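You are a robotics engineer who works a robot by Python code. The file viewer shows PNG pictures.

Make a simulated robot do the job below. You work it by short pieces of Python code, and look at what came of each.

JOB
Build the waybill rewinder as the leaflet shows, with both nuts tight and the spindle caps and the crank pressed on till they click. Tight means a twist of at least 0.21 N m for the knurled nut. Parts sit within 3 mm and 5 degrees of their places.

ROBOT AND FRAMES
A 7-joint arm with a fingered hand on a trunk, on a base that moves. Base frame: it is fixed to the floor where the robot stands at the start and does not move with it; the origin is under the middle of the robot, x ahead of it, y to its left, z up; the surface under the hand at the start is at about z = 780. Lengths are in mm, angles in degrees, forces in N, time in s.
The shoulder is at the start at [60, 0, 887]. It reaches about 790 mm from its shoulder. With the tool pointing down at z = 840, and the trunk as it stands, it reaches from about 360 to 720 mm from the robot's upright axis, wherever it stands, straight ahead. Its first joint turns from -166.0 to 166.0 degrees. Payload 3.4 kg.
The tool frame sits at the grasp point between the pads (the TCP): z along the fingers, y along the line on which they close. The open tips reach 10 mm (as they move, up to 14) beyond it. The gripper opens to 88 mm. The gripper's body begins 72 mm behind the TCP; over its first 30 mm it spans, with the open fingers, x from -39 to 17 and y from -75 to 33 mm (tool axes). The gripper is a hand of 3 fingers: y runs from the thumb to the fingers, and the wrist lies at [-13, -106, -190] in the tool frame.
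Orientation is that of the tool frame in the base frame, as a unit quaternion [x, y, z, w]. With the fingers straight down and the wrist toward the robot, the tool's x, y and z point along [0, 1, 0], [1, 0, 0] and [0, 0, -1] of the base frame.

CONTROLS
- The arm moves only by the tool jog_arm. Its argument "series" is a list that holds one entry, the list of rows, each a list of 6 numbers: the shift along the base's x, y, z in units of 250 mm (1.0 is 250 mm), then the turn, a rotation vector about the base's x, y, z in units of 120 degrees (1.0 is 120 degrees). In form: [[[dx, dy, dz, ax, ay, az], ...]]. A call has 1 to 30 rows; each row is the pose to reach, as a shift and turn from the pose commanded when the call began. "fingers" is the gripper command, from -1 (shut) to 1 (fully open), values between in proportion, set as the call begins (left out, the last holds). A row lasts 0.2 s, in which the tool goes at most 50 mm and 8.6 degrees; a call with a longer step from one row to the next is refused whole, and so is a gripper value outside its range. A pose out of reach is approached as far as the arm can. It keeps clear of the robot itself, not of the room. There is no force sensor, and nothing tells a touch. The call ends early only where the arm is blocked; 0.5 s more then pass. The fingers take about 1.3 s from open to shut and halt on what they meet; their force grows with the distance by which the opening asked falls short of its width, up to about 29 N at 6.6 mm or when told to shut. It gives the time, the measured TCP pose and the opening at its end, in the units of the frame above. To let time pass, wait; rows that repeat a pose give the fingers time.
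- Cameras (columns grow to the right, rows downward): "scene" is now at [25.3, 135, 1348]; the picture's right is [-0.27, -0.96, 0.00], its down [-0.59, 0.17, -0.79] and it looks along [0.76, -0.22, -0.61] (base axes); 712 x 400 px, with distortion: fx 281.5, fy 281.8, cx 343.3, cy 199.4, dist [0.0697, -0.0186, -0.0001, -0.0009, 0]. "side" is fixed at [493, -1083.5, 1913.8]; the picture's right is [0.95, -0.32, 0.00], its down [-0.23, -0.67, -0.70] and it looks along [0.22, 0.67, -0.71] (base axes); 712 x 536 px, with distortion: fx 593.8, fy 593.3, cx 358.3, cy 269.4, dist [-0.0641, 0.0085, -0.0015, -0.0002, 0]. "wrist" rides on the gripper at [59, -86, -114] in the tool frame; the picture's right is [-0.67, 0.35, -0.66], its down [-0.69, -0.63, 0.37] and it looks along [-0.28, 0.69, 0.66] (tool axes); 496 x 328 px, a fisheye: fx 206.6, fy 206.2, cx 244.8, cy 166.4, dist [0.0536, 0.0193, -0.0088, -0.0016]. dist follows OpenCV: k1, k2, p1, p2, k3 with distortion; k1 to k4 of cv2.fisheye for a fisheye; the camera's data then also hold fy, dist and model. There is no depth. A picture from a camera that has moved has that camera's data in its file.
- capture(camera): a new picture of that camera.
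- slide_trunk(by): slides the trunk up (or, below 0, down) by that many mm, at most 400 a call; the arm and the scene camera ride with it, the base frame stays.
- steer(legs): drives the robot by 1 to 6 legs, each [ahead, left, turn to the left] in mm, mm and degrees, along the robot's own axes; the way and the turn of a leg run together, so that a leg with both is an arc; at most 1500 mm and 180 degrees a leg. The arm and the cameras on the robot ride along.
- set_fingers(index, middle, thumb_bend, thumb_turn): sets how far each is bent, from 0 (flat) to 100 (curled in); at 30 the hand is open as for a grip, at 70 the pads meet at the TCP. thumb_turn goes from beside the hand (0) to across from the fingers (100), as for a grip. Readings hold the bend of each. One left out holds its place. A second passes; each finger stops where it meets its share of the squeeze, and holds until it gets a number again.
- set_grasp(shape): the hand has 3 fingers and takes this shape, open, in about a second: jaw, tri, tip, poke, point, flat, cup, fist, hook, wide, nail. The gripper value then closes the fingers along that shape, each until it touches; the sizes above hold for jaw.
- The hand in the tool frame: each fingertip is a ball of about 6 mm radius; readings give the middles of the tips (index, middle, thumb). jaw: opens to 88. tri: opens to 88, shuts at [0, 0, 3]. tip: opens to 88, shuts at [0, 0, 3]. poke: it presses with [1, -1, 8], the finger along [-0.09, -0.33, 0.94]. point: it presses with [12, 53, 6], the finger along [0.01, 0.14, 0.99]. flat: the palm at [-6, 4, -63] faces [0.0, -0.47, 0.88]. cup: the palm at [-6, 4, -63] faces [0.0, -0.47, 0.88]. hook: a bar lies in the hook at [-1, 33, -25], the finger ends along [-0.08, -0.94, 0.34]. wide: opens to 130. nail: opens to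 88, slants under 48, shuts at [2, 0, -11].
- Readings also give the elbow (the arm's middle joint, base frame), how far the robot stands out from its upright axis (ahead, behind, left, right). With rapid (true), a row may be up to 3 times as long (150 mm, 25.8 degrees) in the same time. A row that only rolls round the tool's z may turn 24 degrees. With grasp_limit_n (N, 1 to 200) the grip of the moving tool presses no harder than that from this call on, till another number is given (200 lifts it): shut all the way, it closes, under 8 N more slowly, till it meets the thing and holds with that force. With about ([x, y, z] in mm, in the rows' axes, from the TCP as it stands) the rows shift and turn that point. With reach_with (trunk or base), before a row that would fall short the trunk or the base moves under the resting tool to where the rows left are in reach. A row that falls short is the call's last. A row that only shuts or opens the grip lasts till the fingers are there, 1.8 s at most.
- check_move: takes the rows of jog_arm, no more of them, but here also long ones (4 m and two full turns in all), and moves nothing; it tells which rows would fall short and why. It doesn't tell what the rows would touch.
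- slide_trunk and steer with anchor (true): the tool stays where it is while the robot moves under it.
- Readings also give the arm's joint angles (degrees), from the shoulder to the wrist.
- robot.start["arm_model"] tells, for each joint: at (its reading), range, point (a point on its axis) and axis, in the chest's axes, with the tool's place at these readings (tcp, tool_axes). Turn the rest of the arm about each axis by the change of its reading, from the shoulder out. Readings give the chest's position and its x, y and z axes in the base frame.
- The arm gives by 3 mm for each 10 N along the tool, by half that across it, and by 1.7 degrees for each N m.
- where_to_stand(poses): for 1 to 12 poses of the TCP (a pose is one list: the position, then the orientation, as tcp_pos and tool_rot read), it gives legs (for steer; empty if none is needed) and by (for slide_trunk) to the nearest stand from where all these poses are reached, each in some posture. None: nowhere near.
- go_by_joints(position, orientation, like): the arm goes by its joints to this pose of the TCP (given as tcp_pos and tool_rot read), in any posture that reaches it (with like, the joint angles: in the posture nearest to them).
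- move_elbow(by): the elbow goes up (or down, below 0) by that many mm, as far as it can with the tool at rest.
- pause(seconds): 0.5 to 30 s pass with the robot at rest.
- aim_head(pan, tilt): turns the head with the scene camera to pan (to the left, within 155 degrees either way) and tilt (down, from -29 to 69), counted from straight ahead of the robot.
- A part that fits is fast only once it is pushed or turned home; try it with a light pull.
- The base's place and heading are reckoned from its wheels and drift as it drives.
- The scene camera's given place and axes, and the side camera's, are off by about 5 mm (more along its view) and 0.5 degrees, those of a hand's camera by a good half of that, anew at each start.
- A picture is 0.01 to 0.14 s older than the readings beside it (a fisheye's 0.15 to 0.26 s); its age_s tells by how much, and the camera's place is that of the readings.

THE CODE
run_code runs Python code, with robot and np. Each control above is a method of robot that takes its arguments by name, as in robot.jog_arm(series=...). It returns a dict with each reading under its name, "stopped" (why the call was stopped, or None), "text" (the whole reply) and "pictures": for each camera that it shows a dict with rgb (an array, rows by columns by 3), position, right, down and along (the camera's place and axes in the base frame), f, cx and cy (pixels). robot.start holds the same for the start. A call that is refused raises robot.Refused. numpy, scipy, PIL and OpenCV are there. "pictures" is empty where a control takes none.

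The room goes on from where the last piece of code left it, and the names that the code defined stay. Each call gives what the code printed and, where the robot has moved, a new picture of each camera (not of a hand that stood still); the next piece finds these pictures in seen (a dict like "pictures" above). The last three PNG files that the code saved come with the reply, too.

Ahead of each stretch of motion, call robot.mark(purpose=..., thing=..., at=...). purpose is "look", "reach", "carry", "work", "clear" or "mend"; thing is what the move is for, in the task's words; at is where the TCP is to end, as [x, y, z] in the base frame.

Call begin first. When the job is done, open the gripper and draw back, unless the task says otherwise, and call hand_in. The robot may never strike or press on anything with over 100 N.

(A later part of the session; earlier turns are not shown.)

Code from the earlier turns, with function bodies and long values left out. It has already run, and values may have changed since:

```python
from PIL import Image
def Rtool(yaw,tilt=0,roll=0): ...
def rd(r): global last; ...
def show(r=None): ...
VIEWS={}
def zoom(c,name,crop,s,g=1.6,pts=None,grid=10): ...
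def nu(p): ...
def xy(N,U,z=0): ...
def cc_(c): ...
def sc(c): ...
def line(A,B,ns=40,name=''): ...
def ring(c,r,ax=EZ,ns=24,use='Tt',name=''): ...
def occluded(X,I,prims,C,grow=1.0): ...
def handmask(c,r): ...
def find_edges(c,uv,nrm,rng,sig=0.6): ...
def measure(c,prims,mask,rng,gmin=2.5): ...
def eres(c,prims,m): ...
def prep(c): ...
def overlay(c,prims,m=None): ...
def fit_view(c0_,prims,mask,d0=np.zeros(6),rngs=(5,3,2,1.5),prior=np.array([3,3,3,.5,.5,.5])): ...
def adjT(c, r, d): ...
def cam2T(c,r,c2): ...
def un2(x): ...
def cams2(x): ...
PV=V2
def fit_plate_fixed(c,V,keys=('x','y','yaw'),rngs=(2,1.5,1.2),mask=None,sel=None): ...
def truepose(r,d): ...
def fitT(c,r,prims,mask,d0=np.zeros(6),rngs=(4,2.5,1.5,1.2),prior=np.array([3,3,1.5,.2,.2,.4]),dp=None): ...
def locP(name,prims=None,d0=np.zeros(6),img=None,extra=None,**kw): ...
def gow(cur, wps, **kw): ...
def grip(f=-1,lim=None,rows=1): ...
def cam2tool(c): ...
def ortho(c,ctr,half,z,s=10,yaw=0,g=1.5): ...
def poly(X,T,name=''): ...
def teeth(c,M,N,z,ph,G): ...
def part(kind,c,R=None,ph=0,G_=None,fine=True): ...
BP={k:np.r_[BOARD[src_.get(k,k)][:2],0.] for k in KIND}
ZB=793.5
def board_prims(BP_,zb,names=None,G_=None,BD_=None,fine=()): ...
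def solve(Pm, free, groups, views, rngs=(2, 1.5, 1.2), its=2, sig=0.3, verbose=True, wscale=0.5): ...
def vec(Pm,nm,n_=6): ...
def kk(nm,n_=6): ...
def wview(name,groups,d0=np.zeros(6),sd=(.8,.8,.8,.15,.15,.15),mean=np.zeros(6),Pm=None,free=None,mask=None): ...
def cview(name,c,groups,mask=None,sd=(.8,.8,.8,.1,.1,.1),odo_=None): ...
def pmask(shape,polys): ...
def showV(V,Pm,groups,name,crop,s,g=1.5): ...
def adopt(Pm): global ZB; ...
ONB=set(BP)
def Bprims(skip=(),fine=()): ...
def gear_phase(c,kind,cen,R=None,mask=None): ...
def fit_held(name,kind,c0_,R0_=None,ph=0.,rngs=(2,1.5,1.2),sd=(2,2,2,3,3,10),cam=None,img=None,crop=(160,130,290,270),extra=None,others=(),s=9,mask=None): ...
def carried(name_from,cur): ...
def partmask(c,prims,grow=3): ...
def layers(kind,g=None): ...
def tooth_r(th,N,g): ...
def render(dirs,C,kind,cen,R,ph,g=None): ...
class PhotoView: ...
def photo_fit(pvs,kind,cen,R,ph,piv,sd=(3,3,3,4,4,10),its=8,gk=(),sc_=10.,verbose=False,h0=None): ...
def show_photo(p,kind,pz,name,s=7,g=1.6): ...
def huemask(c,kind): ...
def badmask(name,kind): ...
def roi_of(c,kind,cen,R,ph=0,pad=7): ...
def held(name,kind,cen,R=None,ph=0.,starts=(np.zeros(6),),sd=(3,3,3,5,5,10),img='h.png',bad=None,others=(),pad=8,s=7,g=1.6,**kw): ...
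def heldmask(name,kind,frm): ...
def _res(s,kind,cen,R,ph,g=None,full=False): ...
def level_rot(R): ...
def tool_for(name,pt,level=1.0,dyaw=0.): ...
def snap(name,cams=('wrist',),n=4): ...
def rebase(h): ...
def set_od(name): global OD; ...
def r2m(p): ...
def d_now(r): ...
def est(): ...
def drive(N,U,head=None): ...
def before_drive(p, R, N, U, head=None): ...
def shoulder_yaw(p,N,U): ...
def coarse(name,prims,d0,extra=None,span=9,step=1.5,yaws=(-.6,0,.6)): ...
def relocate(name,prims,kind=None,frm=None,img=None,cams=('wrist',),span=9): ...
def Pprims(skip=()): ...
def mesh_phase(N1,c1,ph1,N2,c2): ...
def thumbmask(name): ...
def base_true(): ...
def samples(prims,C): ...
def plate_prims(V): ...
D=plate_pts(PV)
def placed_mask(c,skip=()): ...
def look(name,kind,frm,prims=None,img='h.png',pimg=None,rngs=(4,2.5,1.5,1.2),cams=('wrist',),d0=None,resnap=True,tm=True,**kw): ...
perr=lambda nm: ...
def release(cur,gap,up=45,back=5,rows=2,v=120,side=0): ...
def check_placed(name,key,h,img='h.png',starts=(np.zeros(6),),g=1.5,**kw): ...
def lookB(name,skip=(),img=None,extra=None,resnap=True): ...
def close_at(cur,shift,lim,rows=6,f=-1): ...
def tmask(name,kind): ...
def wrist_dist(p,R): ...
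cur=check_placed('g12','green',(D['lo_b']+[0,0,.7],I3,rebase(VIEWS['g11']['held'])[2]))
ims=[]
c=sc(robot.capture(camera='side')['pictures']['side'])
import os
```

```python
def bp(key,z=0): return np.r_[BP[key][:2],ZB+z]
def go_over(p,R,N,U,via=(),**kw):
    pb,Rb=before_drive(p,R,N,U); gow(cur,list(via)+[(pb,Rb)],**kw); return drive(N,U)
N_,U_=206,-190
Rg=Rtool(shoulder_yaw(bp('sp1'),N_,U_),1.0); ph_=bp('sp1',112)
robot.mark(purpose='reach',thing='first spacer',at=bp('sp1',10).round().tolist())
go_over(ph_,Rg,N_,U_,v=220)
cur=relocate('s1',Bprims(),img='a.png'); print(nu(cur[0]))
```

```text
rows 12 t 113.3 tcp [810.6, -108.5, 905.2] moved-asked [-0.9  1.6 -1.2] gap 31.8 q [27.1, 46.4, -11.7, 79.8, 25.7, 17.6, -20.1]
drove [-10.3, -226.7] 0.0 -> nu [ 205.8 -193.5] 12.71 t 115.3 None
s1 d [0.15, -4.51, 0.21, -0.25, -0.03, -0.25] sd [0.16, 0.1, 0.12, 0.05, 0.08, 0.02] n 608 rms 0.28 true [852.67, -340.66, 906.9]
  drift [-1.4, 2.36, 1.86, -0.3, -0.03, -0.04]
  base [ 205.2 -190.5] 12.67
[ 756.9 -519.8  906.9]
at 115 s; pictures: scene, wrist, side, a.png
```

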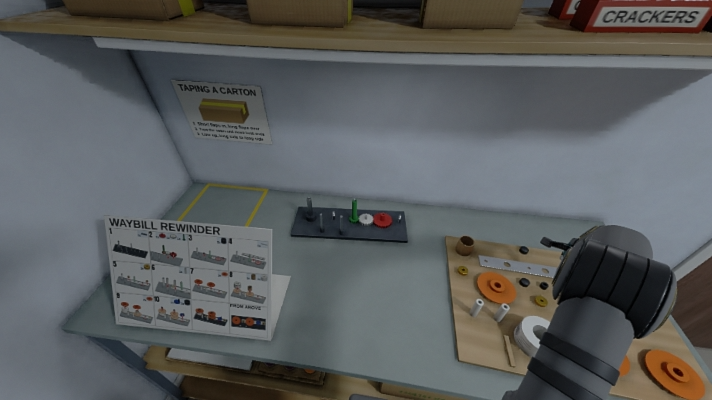

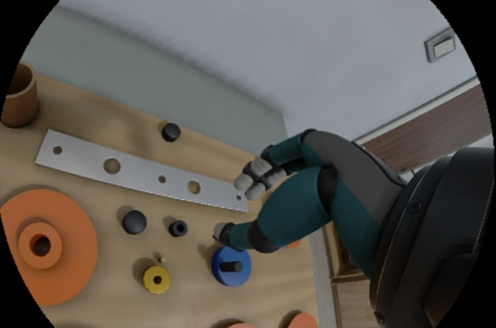

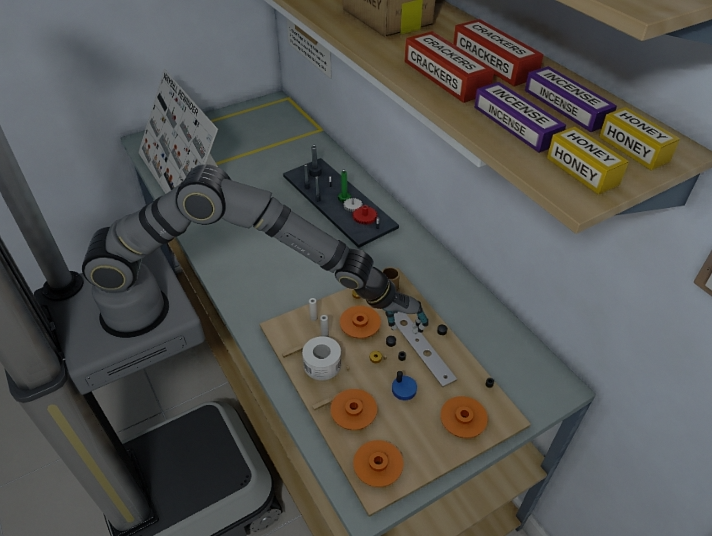

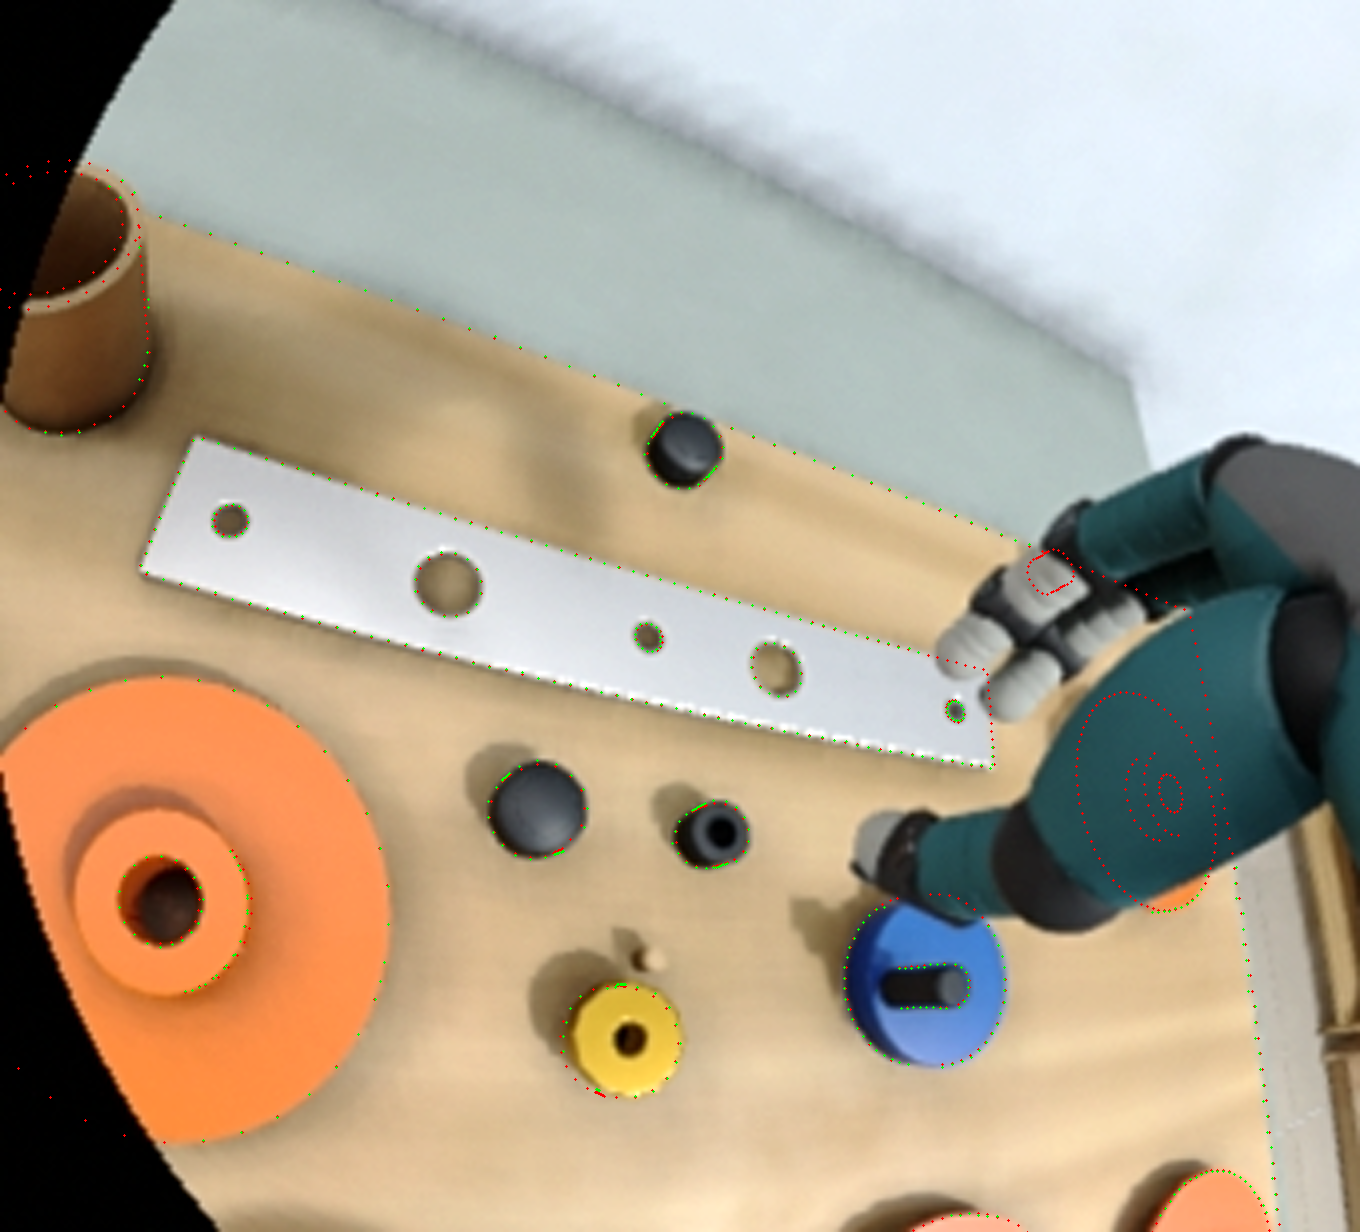

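```python
def tcp_for(c,R,x=-.8,y=1.): 
    o=R.apply([x,y,0]); o[2]=0; return np.array(c)-o
tg=tcp_for(bp('sp1',12.5),Rg)
gow(cur,[(tg+[0,0,30],Rg),(tg,None,70)],hold=1)
cur=lookB('s2',img='a.png'); h=held('s2','sp',bp('sp1'),sd=(2,2,.1,.1,.1,.1),bad=thumbmask('s2')); print(tg-cur[0])
```

```text
rows 7 t 117.1 tcp [853.7, -333.0, 806.3] moved-asked [0.3 1.8 2.3] gap 31.8 q [32.8, 59.9, -3.6, 75.7, 26.3, 7.1, -24.7]
s2 d [0.31, -6.33, 0.28, -0.03, -0.04, -0.46] sd [0.06, 0.04, 0.08, 0.04, 0.05, 0.03] n 429 rms 0.27 true [853.56, -340.82, 806.7]
s2 sp cost 288 c [853.4, -341.49, 793.18] lean [-0.0, -0.02] ph 0.0 | in tool [-0.73, -0.16, 13.52] axis [0.17, 1.09] sd [0.09, 0.1, 0.1, 0.1, 0.1, 0.0]
[-0.6  0.5 -1.1]
at 117 s; pictures: scene, wrist, side, a.png, h.png
```

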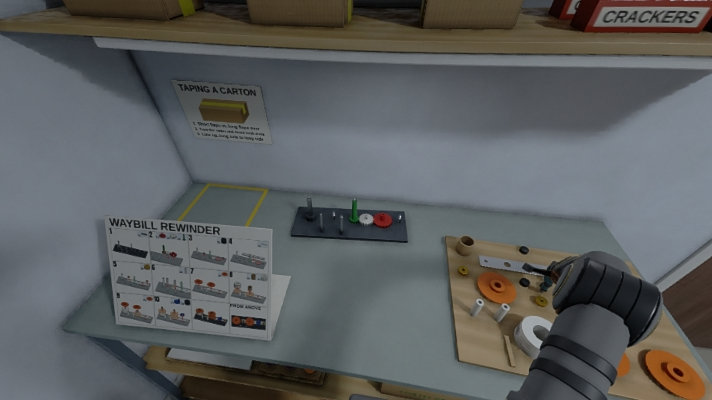

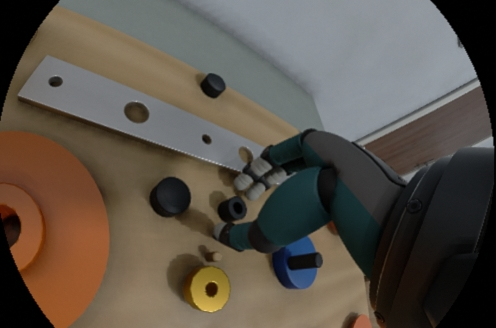

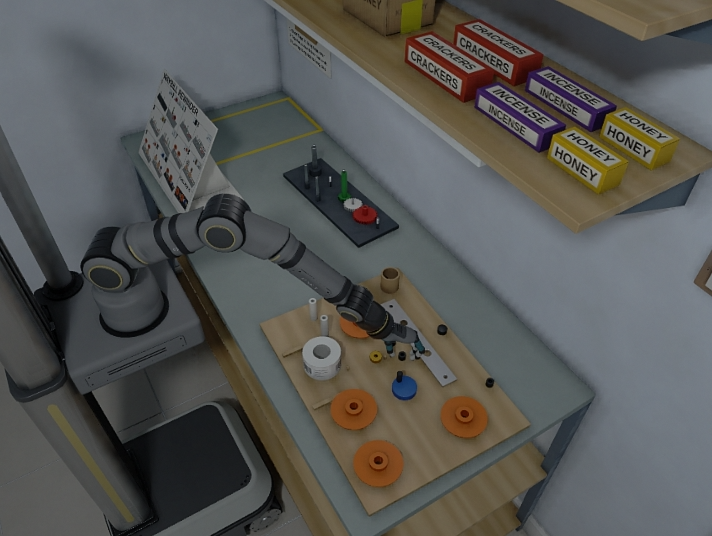

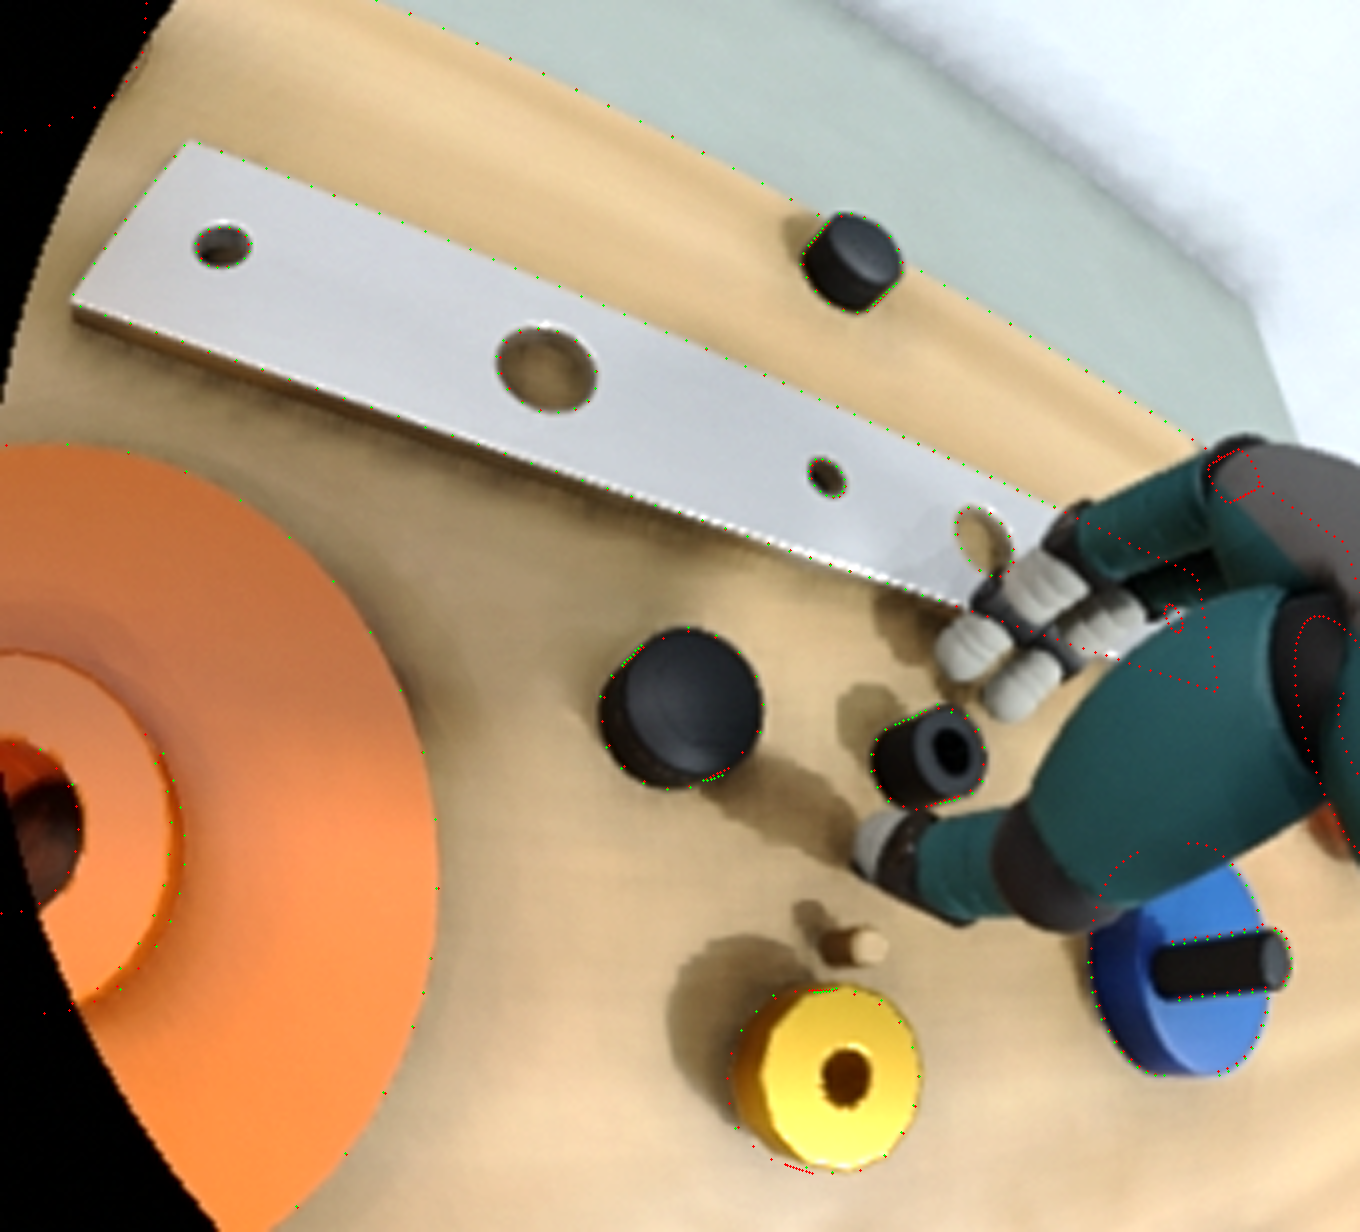

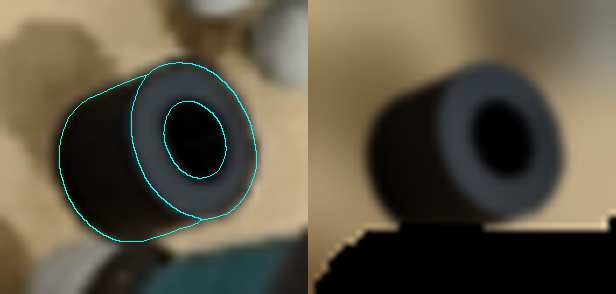

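```python
tg=tcp_for(np.r_[h[0][:2],ZB+10.7],cur[1]); print(tg-cur[0])
close_at(cur,tg-cur[0],10)
cur=lookB('s3',skip=('sp1',)); h=held('s3','sp',bp('sp1'),sd=(2,2,.5,3,3,.1),bad=thumbmask('s3'))
zoom(VIEWS['s3']['cam'],'a.png',(190,160,290,260),9,1.8);
```

```text
[-0.8  0.4 -2.9]
t 118.8 gap 11.1 tips [[4.9, 10.0, 3.0], [-8.8, 11.4, 2.9], [-0.1, -12.7, 2.0]] None
s3 d [-0.11, -7.46, -0.85, -0.14, 0.04, -0.43] sd [0.06, 0.04, 0.08, 0.03, 0.05, 0.03] n 398 rms 0.3 true [852.42, -340.16, 802.36]
s3 sp cost 271 c [852.47, -342.44, 793.47] lean [-1.57, -1.43] ph 0.0 | in tool [-2.14, 0.7, 8.89] axis [-1.71, 0.13] sd [0.17, 0.19, 0.2, 0.72, 0.73, 0.0]
at 119 s; pictures: scene, wrist, side, h.png, a.png
```

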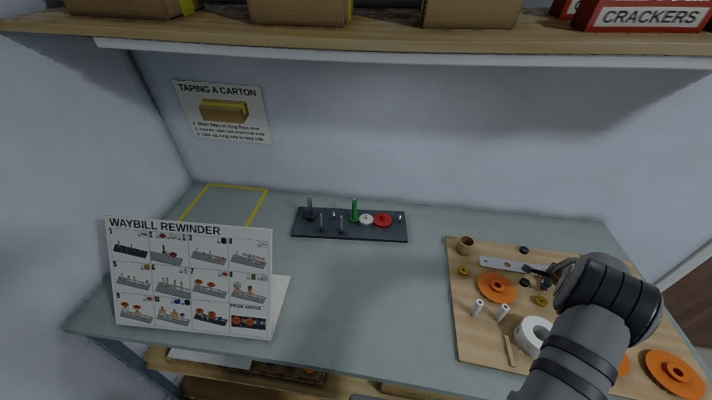

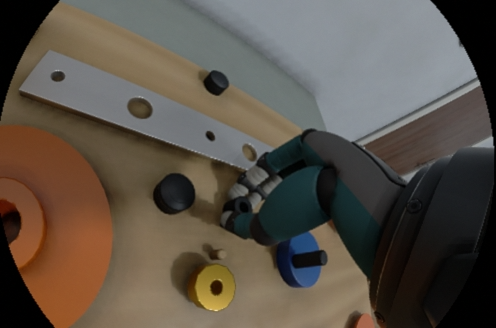

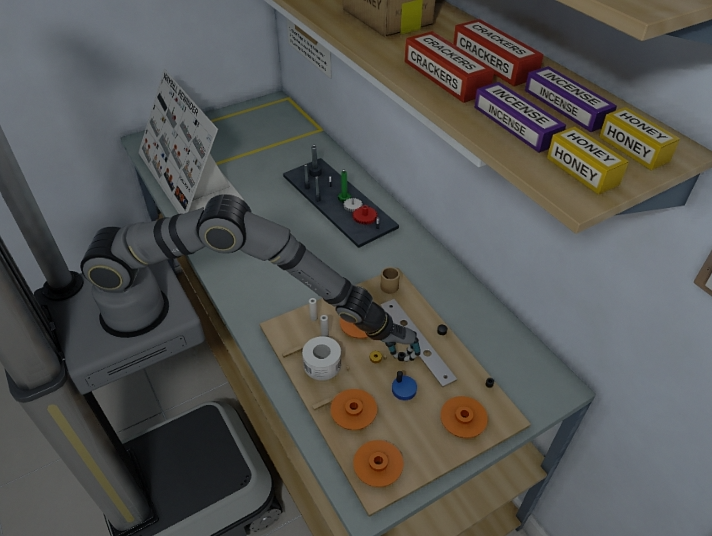

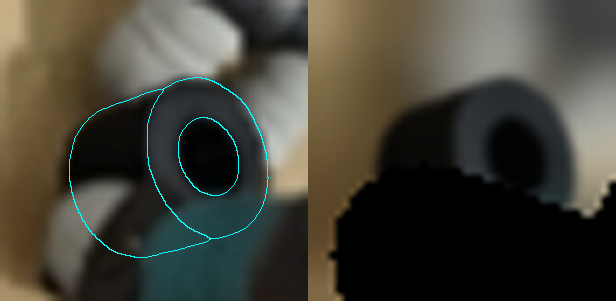

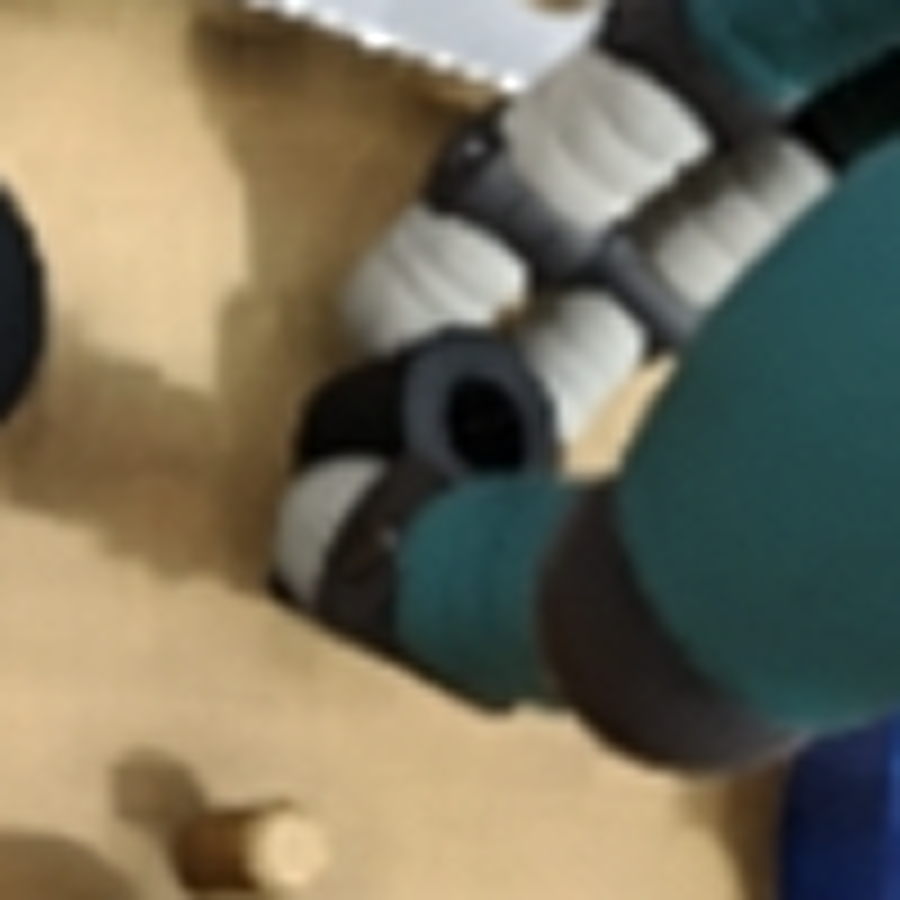

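```python
ONB.discard('sp1')
N_,U_=213,60
Rp=Rtool(15,1.0); ph_=np.r_[D['sL_t'][:2],925]
robot.mark(purpose='carry',thing='first spacer',at=(D['sL_b']+[0,0,9]).round().tolist())
go_over(ph_,Rp,N_,U_,via=[(cur[0]+[0,0,70],None)],v=220,blend=40)
cur=relocate('s4',plate_prims(PV),'sp','s3',img='a.png'); print(nu(cur[0]))
h=held('s4','sp',*carried('s3',cur),sd=(1,1,1,3,3,.1),bad=thumbmask('s4'))
```

```text
rows 15 t 122.6 tcp [932.3, 94.6, 924.3] moved-asked [-0.4  2.9 -0.7] gap 10.4 q [-10.5, 67.0, -14.5, 39.0, 15.5, 37.3, -2.3]
drove [6.2, 249.5] 0.0 -> nu [210.1  62.3] 12.72 t 124.7 None
s4 d [2.68, -9.86, 0.76, -0.06, -0.01, -0.36] sd [0.17, 0.13, 0.19, 0.05, 0.07, 0.03] n 294 rms 0.16 true [882.29, 331.57, 924.91]
  drift [-2.32, -2.18, 1.6, -0.11, -0.01, 0.07]
  base [207.4  59.7] 12.79
[933.6 129.5 924.9]
s4 sp cost 261 c [883.4, 329.76, 916.2] lean [-0.19, -1.21] ph 0.0 | in tool [-2.06, 0.47, 8.71] axis [-1.0, 0.34] sd [0.4, 0.16, 0.42, 0.98, 1.15, 0.0]
at 125 s; pictures: scene, wrist, side, a.png, h.png
```

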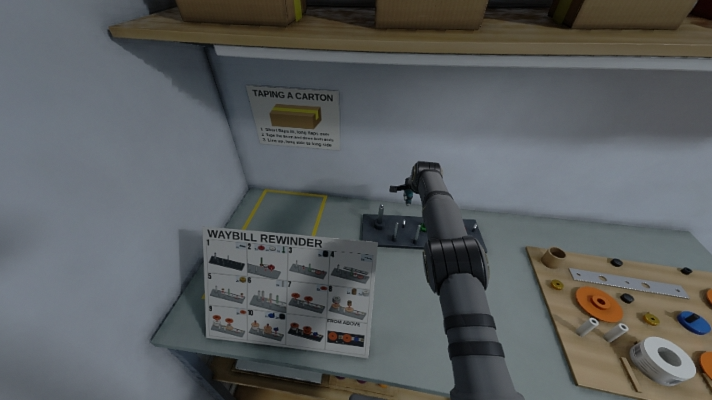

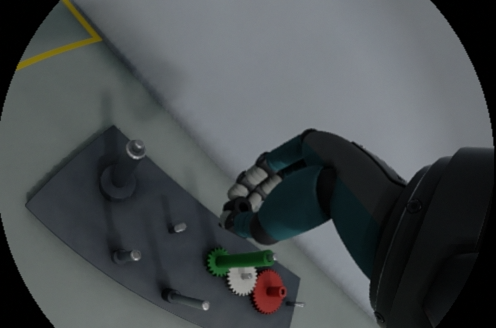

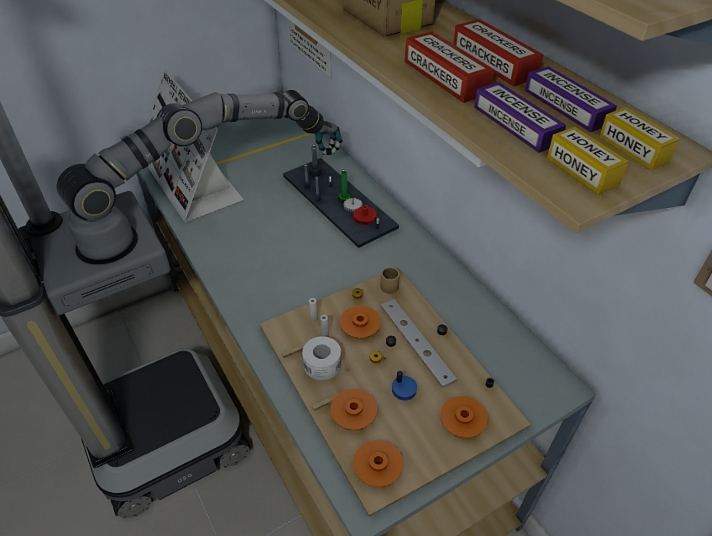

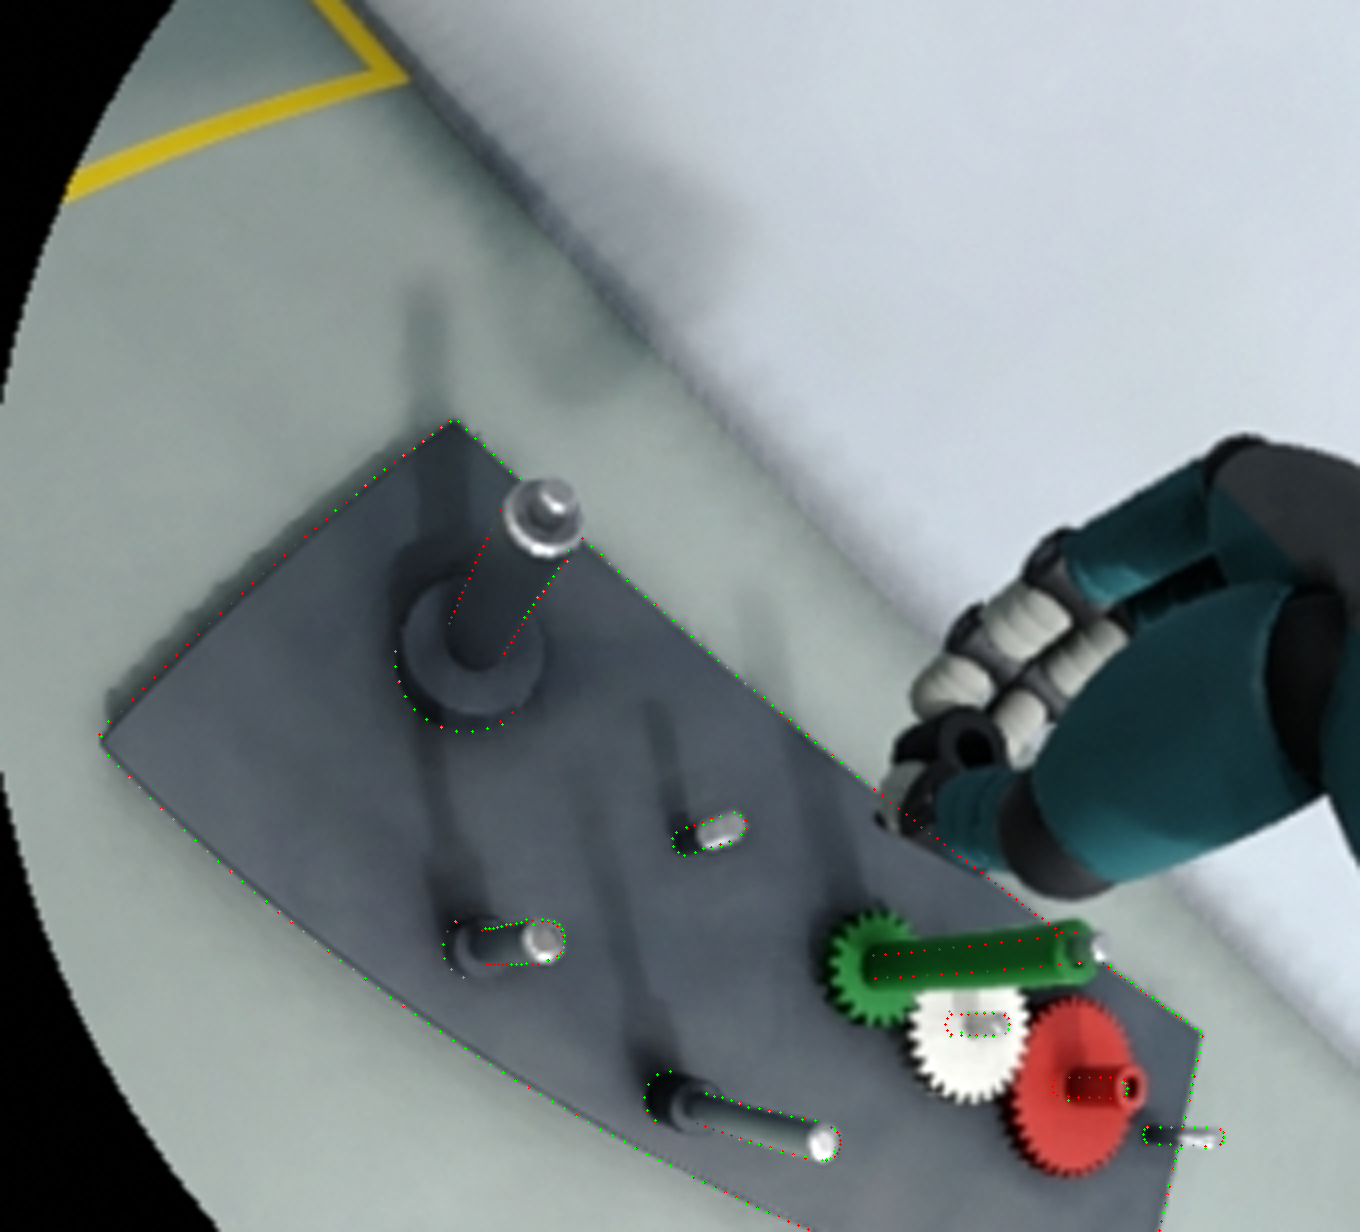

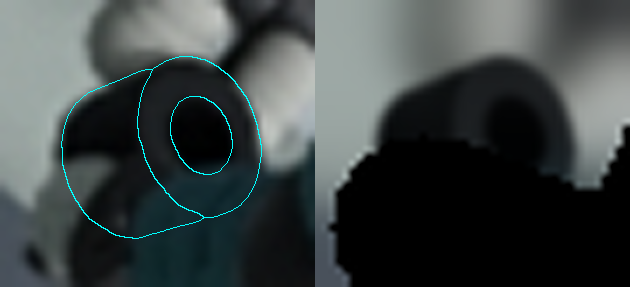

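```python
tg,Rt=tool_for('s4',D['sL_t']+[0,0,4],level=.7)
r=rd(robot.slide_trunk(by=-50)); show(r); cur=est(); print(cur[0],wrist_dist(tg,Rt),wrist_dist(tg-[0,0,41],Rt))
gow(cur,[(tg+[0,0,12],Rt),(tg,None,50)],hold=1,v=100)
def lookp(name,kind,frm,**kw):
    kw.setdefault('sd',(1,1,1,2,2,.1)); c_=look(name,kind,frm,**kw); return c_
cur=lookp('s5','sp','s4',pimg='a.png'); print('err',VIEWS['s5']['held'][0]-D['sL_t'])
```

```text
t 126.0 tcp [879.8, 342.5, 876.0] rot [0.605, 0.796, 0.007, 0.003] gap 10.5 bend [67.0, 66.0, 64.0, 100.0] 
  q [-10.5, 66.4, -14.3, 39.8, 15.3, 37.1, -2.4] base [186.3, 109.4, 13.1] chest [188.6, 109.9, 1039.1] stopped None
[882.1 332.2 876.9] 563.249859292079 565.1862675661298
rows 4 t 128.2 tcp [881.8, 341.9, 843.7] moved-asked [ 0.7 -2.1  0.9] gap 10.5 q [-10.4, 71.3, -14.5, 36.9, 14.9, 35.7, -1.6]
s5 d [1.7, -8.92, -0.61, 0.01, 0.07, -0.25] sd [0.06, 0.06, 0.11, 0.04, 0.05, 0.03] n 241 rms 0.17 true [883.65, 333.43, 842.74]
s5 sp cost 262 c [884.2, 331.56, 834.47] lean [0.65, 0.05] ph 0.0 | in tool [-1.87, 0.0, 8.29] axis [-0.72, 0.81] sd [0.48, 0.16, 0.51, 1.02, 1.19, 0.0]
err [-0.3 -0.2  3.4]
at 128 s; pictures: scene, wrist, side, a.png, h.png
```

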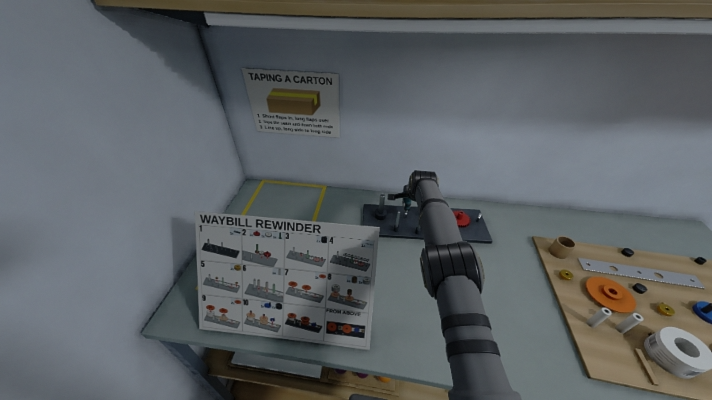

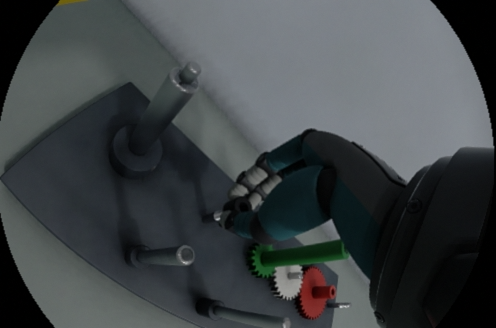

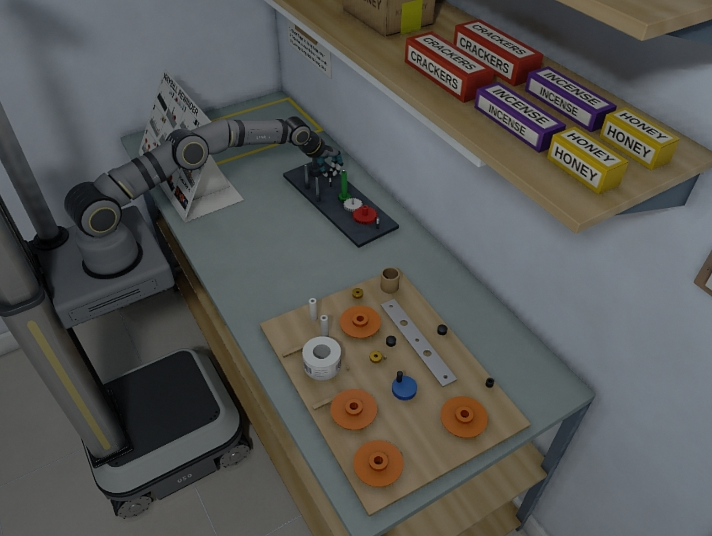

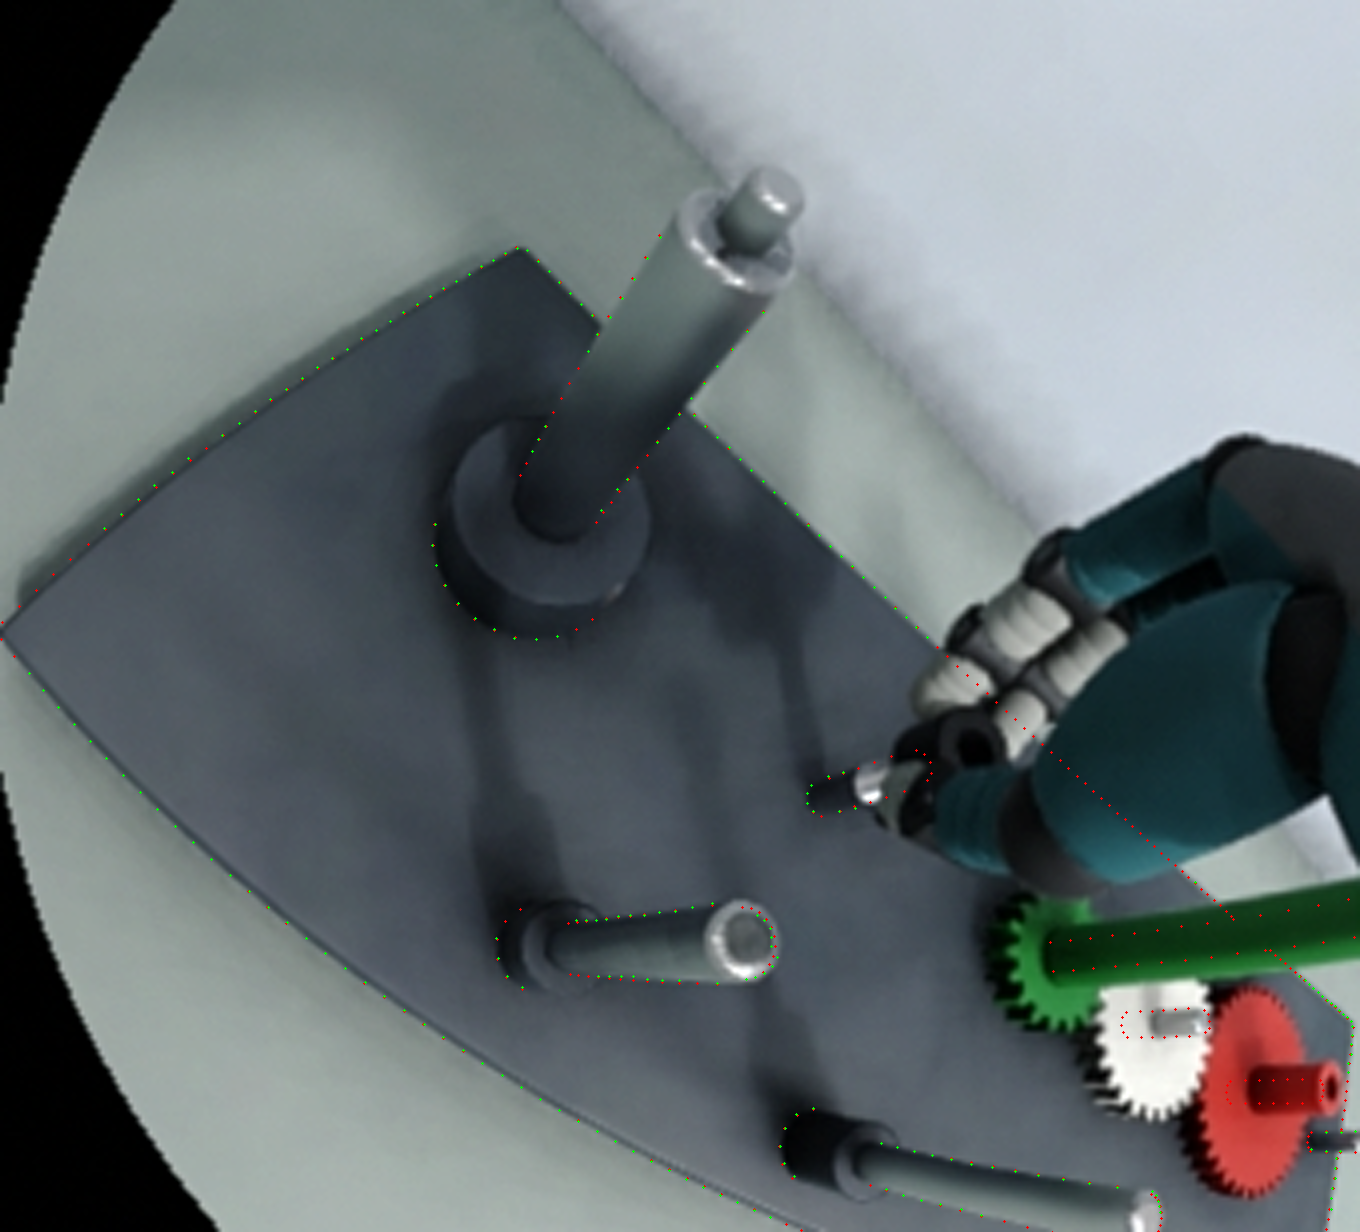

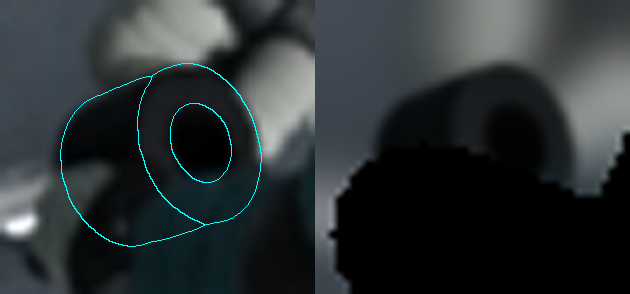

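```python
gow(cur,[(cur[0]+[0,.2,-10.5],None)],v=14,hold=1)
cur=lookp('s6','sp','s5'); print('err',VIEWS['s6']['held'][0]-D['sL_t'])
zoom(VIEWS['s6']['cam'],'a.png',(190,160,290,260),9,2.0);
```

```text
rows 4 t 129.4 tcp [880.3, 343.4, 831.8] moved-asked [-1.5  1.3 -1.4] gap 10.7 q [-10.4, 72.5, -14.4, 36.5, 14.8, 34.8, -1.4]
s6 d [1.24, -7.77, 0.95, 0.05, -0.01, -0.24] sd [0.05, 0.05, 0.11, 0.04, 0.04, 0.03] n 238 rms 0.18 true [883.37, 333.69, 833.0]
s6 sp cost 254 c [883.81, 331.67, 824.79] lean [2.17, 0.05] ph 0.0 | in tool [-1.98, -0.15, 8.23] axis [-1.13, 2.41] sd [0.4, 0.18, 0.46, 0.91, 0.97, 0.0]
err [-0.7 -0.1 -6.3]
at 129 s; pictures: scene, wrist, side, h.png, a.png
```

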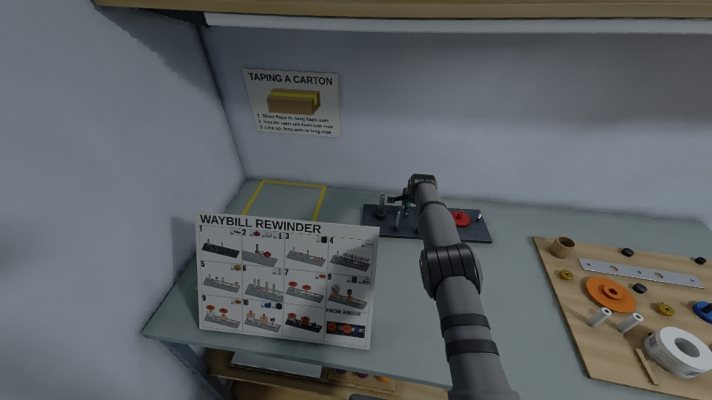

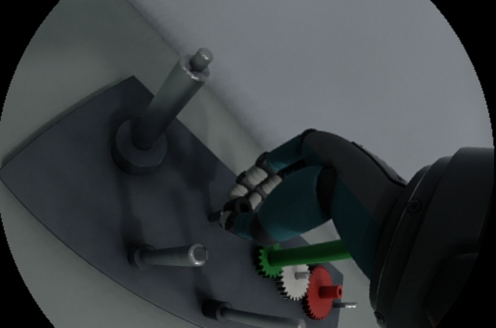

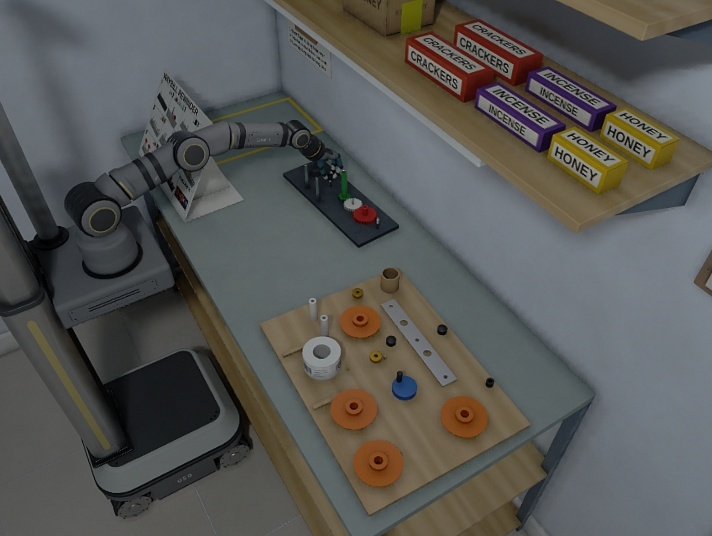

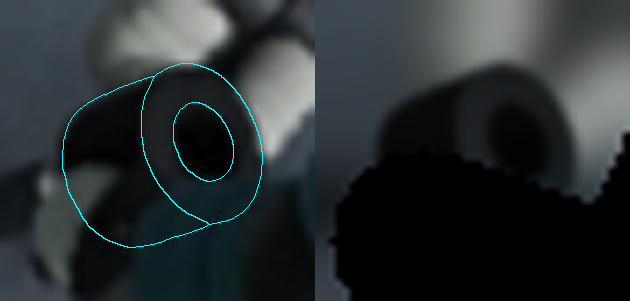

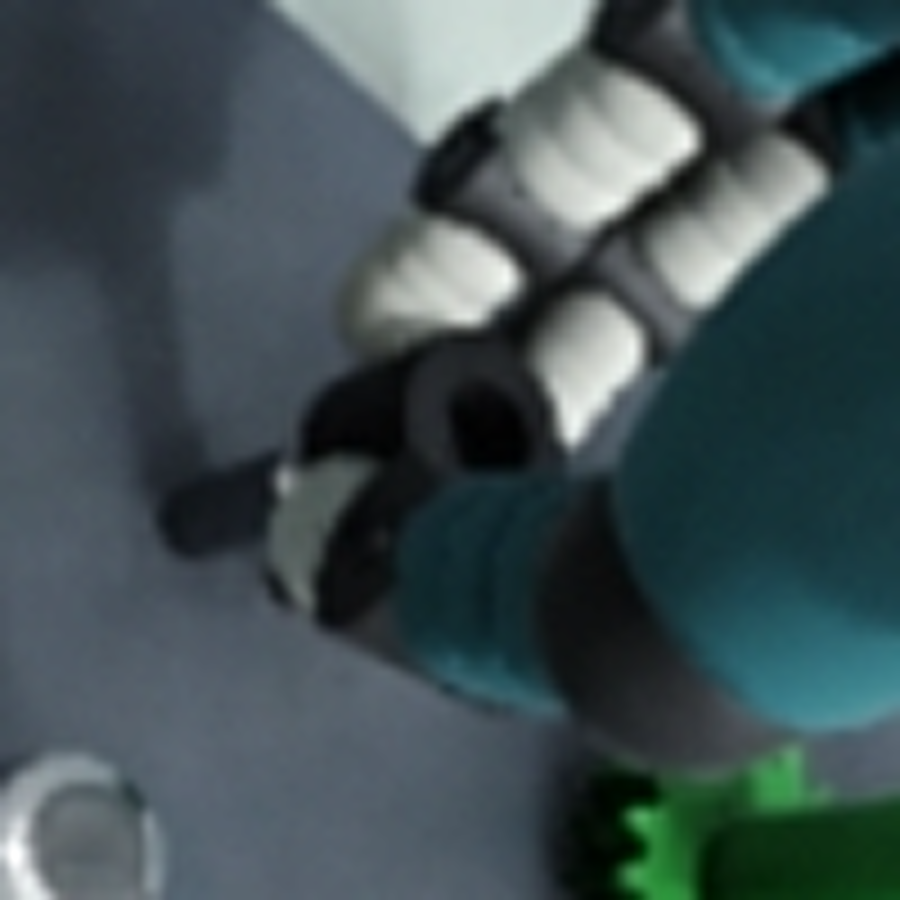

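```python
gow(cur,[(np.r_[cur[0][:2]+[.5,.1],793.9+9.6],None)],v=45,hold=1)
cur=lookp('s7','sp','s6',pimg='a.png'); print('err',VIEWS['s7']['held'][0]-D['sL_b'])
```

```text
rows 4 t 130.5 tcp [881.4, 342.6, 803.4] moved-asked [ 0.6 -0.9  1.1] gap 10.8 q [-10.0, 76.5, -14.1, 34.3, 14.8, 32.8, -1.2]
s7 d [1.85, -7.22, 0.6, 0.04, -0.01, -0.22] sd [0.05, 0.05, 0.1, 0.04, 0.05, 0.04] n 195 rms 0.13 true [883.58, 334.3, 805.22]
s7 sp cost 271 c [885.4, 331.77, 799.06] lean [2.51, -2.51] ph 0.0 | in tool [-2.86, 1.05, 6.19] axis [-3.68, 2.12] sd [0.35, 0.16, 0.37, 1.22, 1.17, 0.0]
err [0.9 0.  5.1]
at 130 s; pictures: scene, wrist, side, a.png, h.png
```

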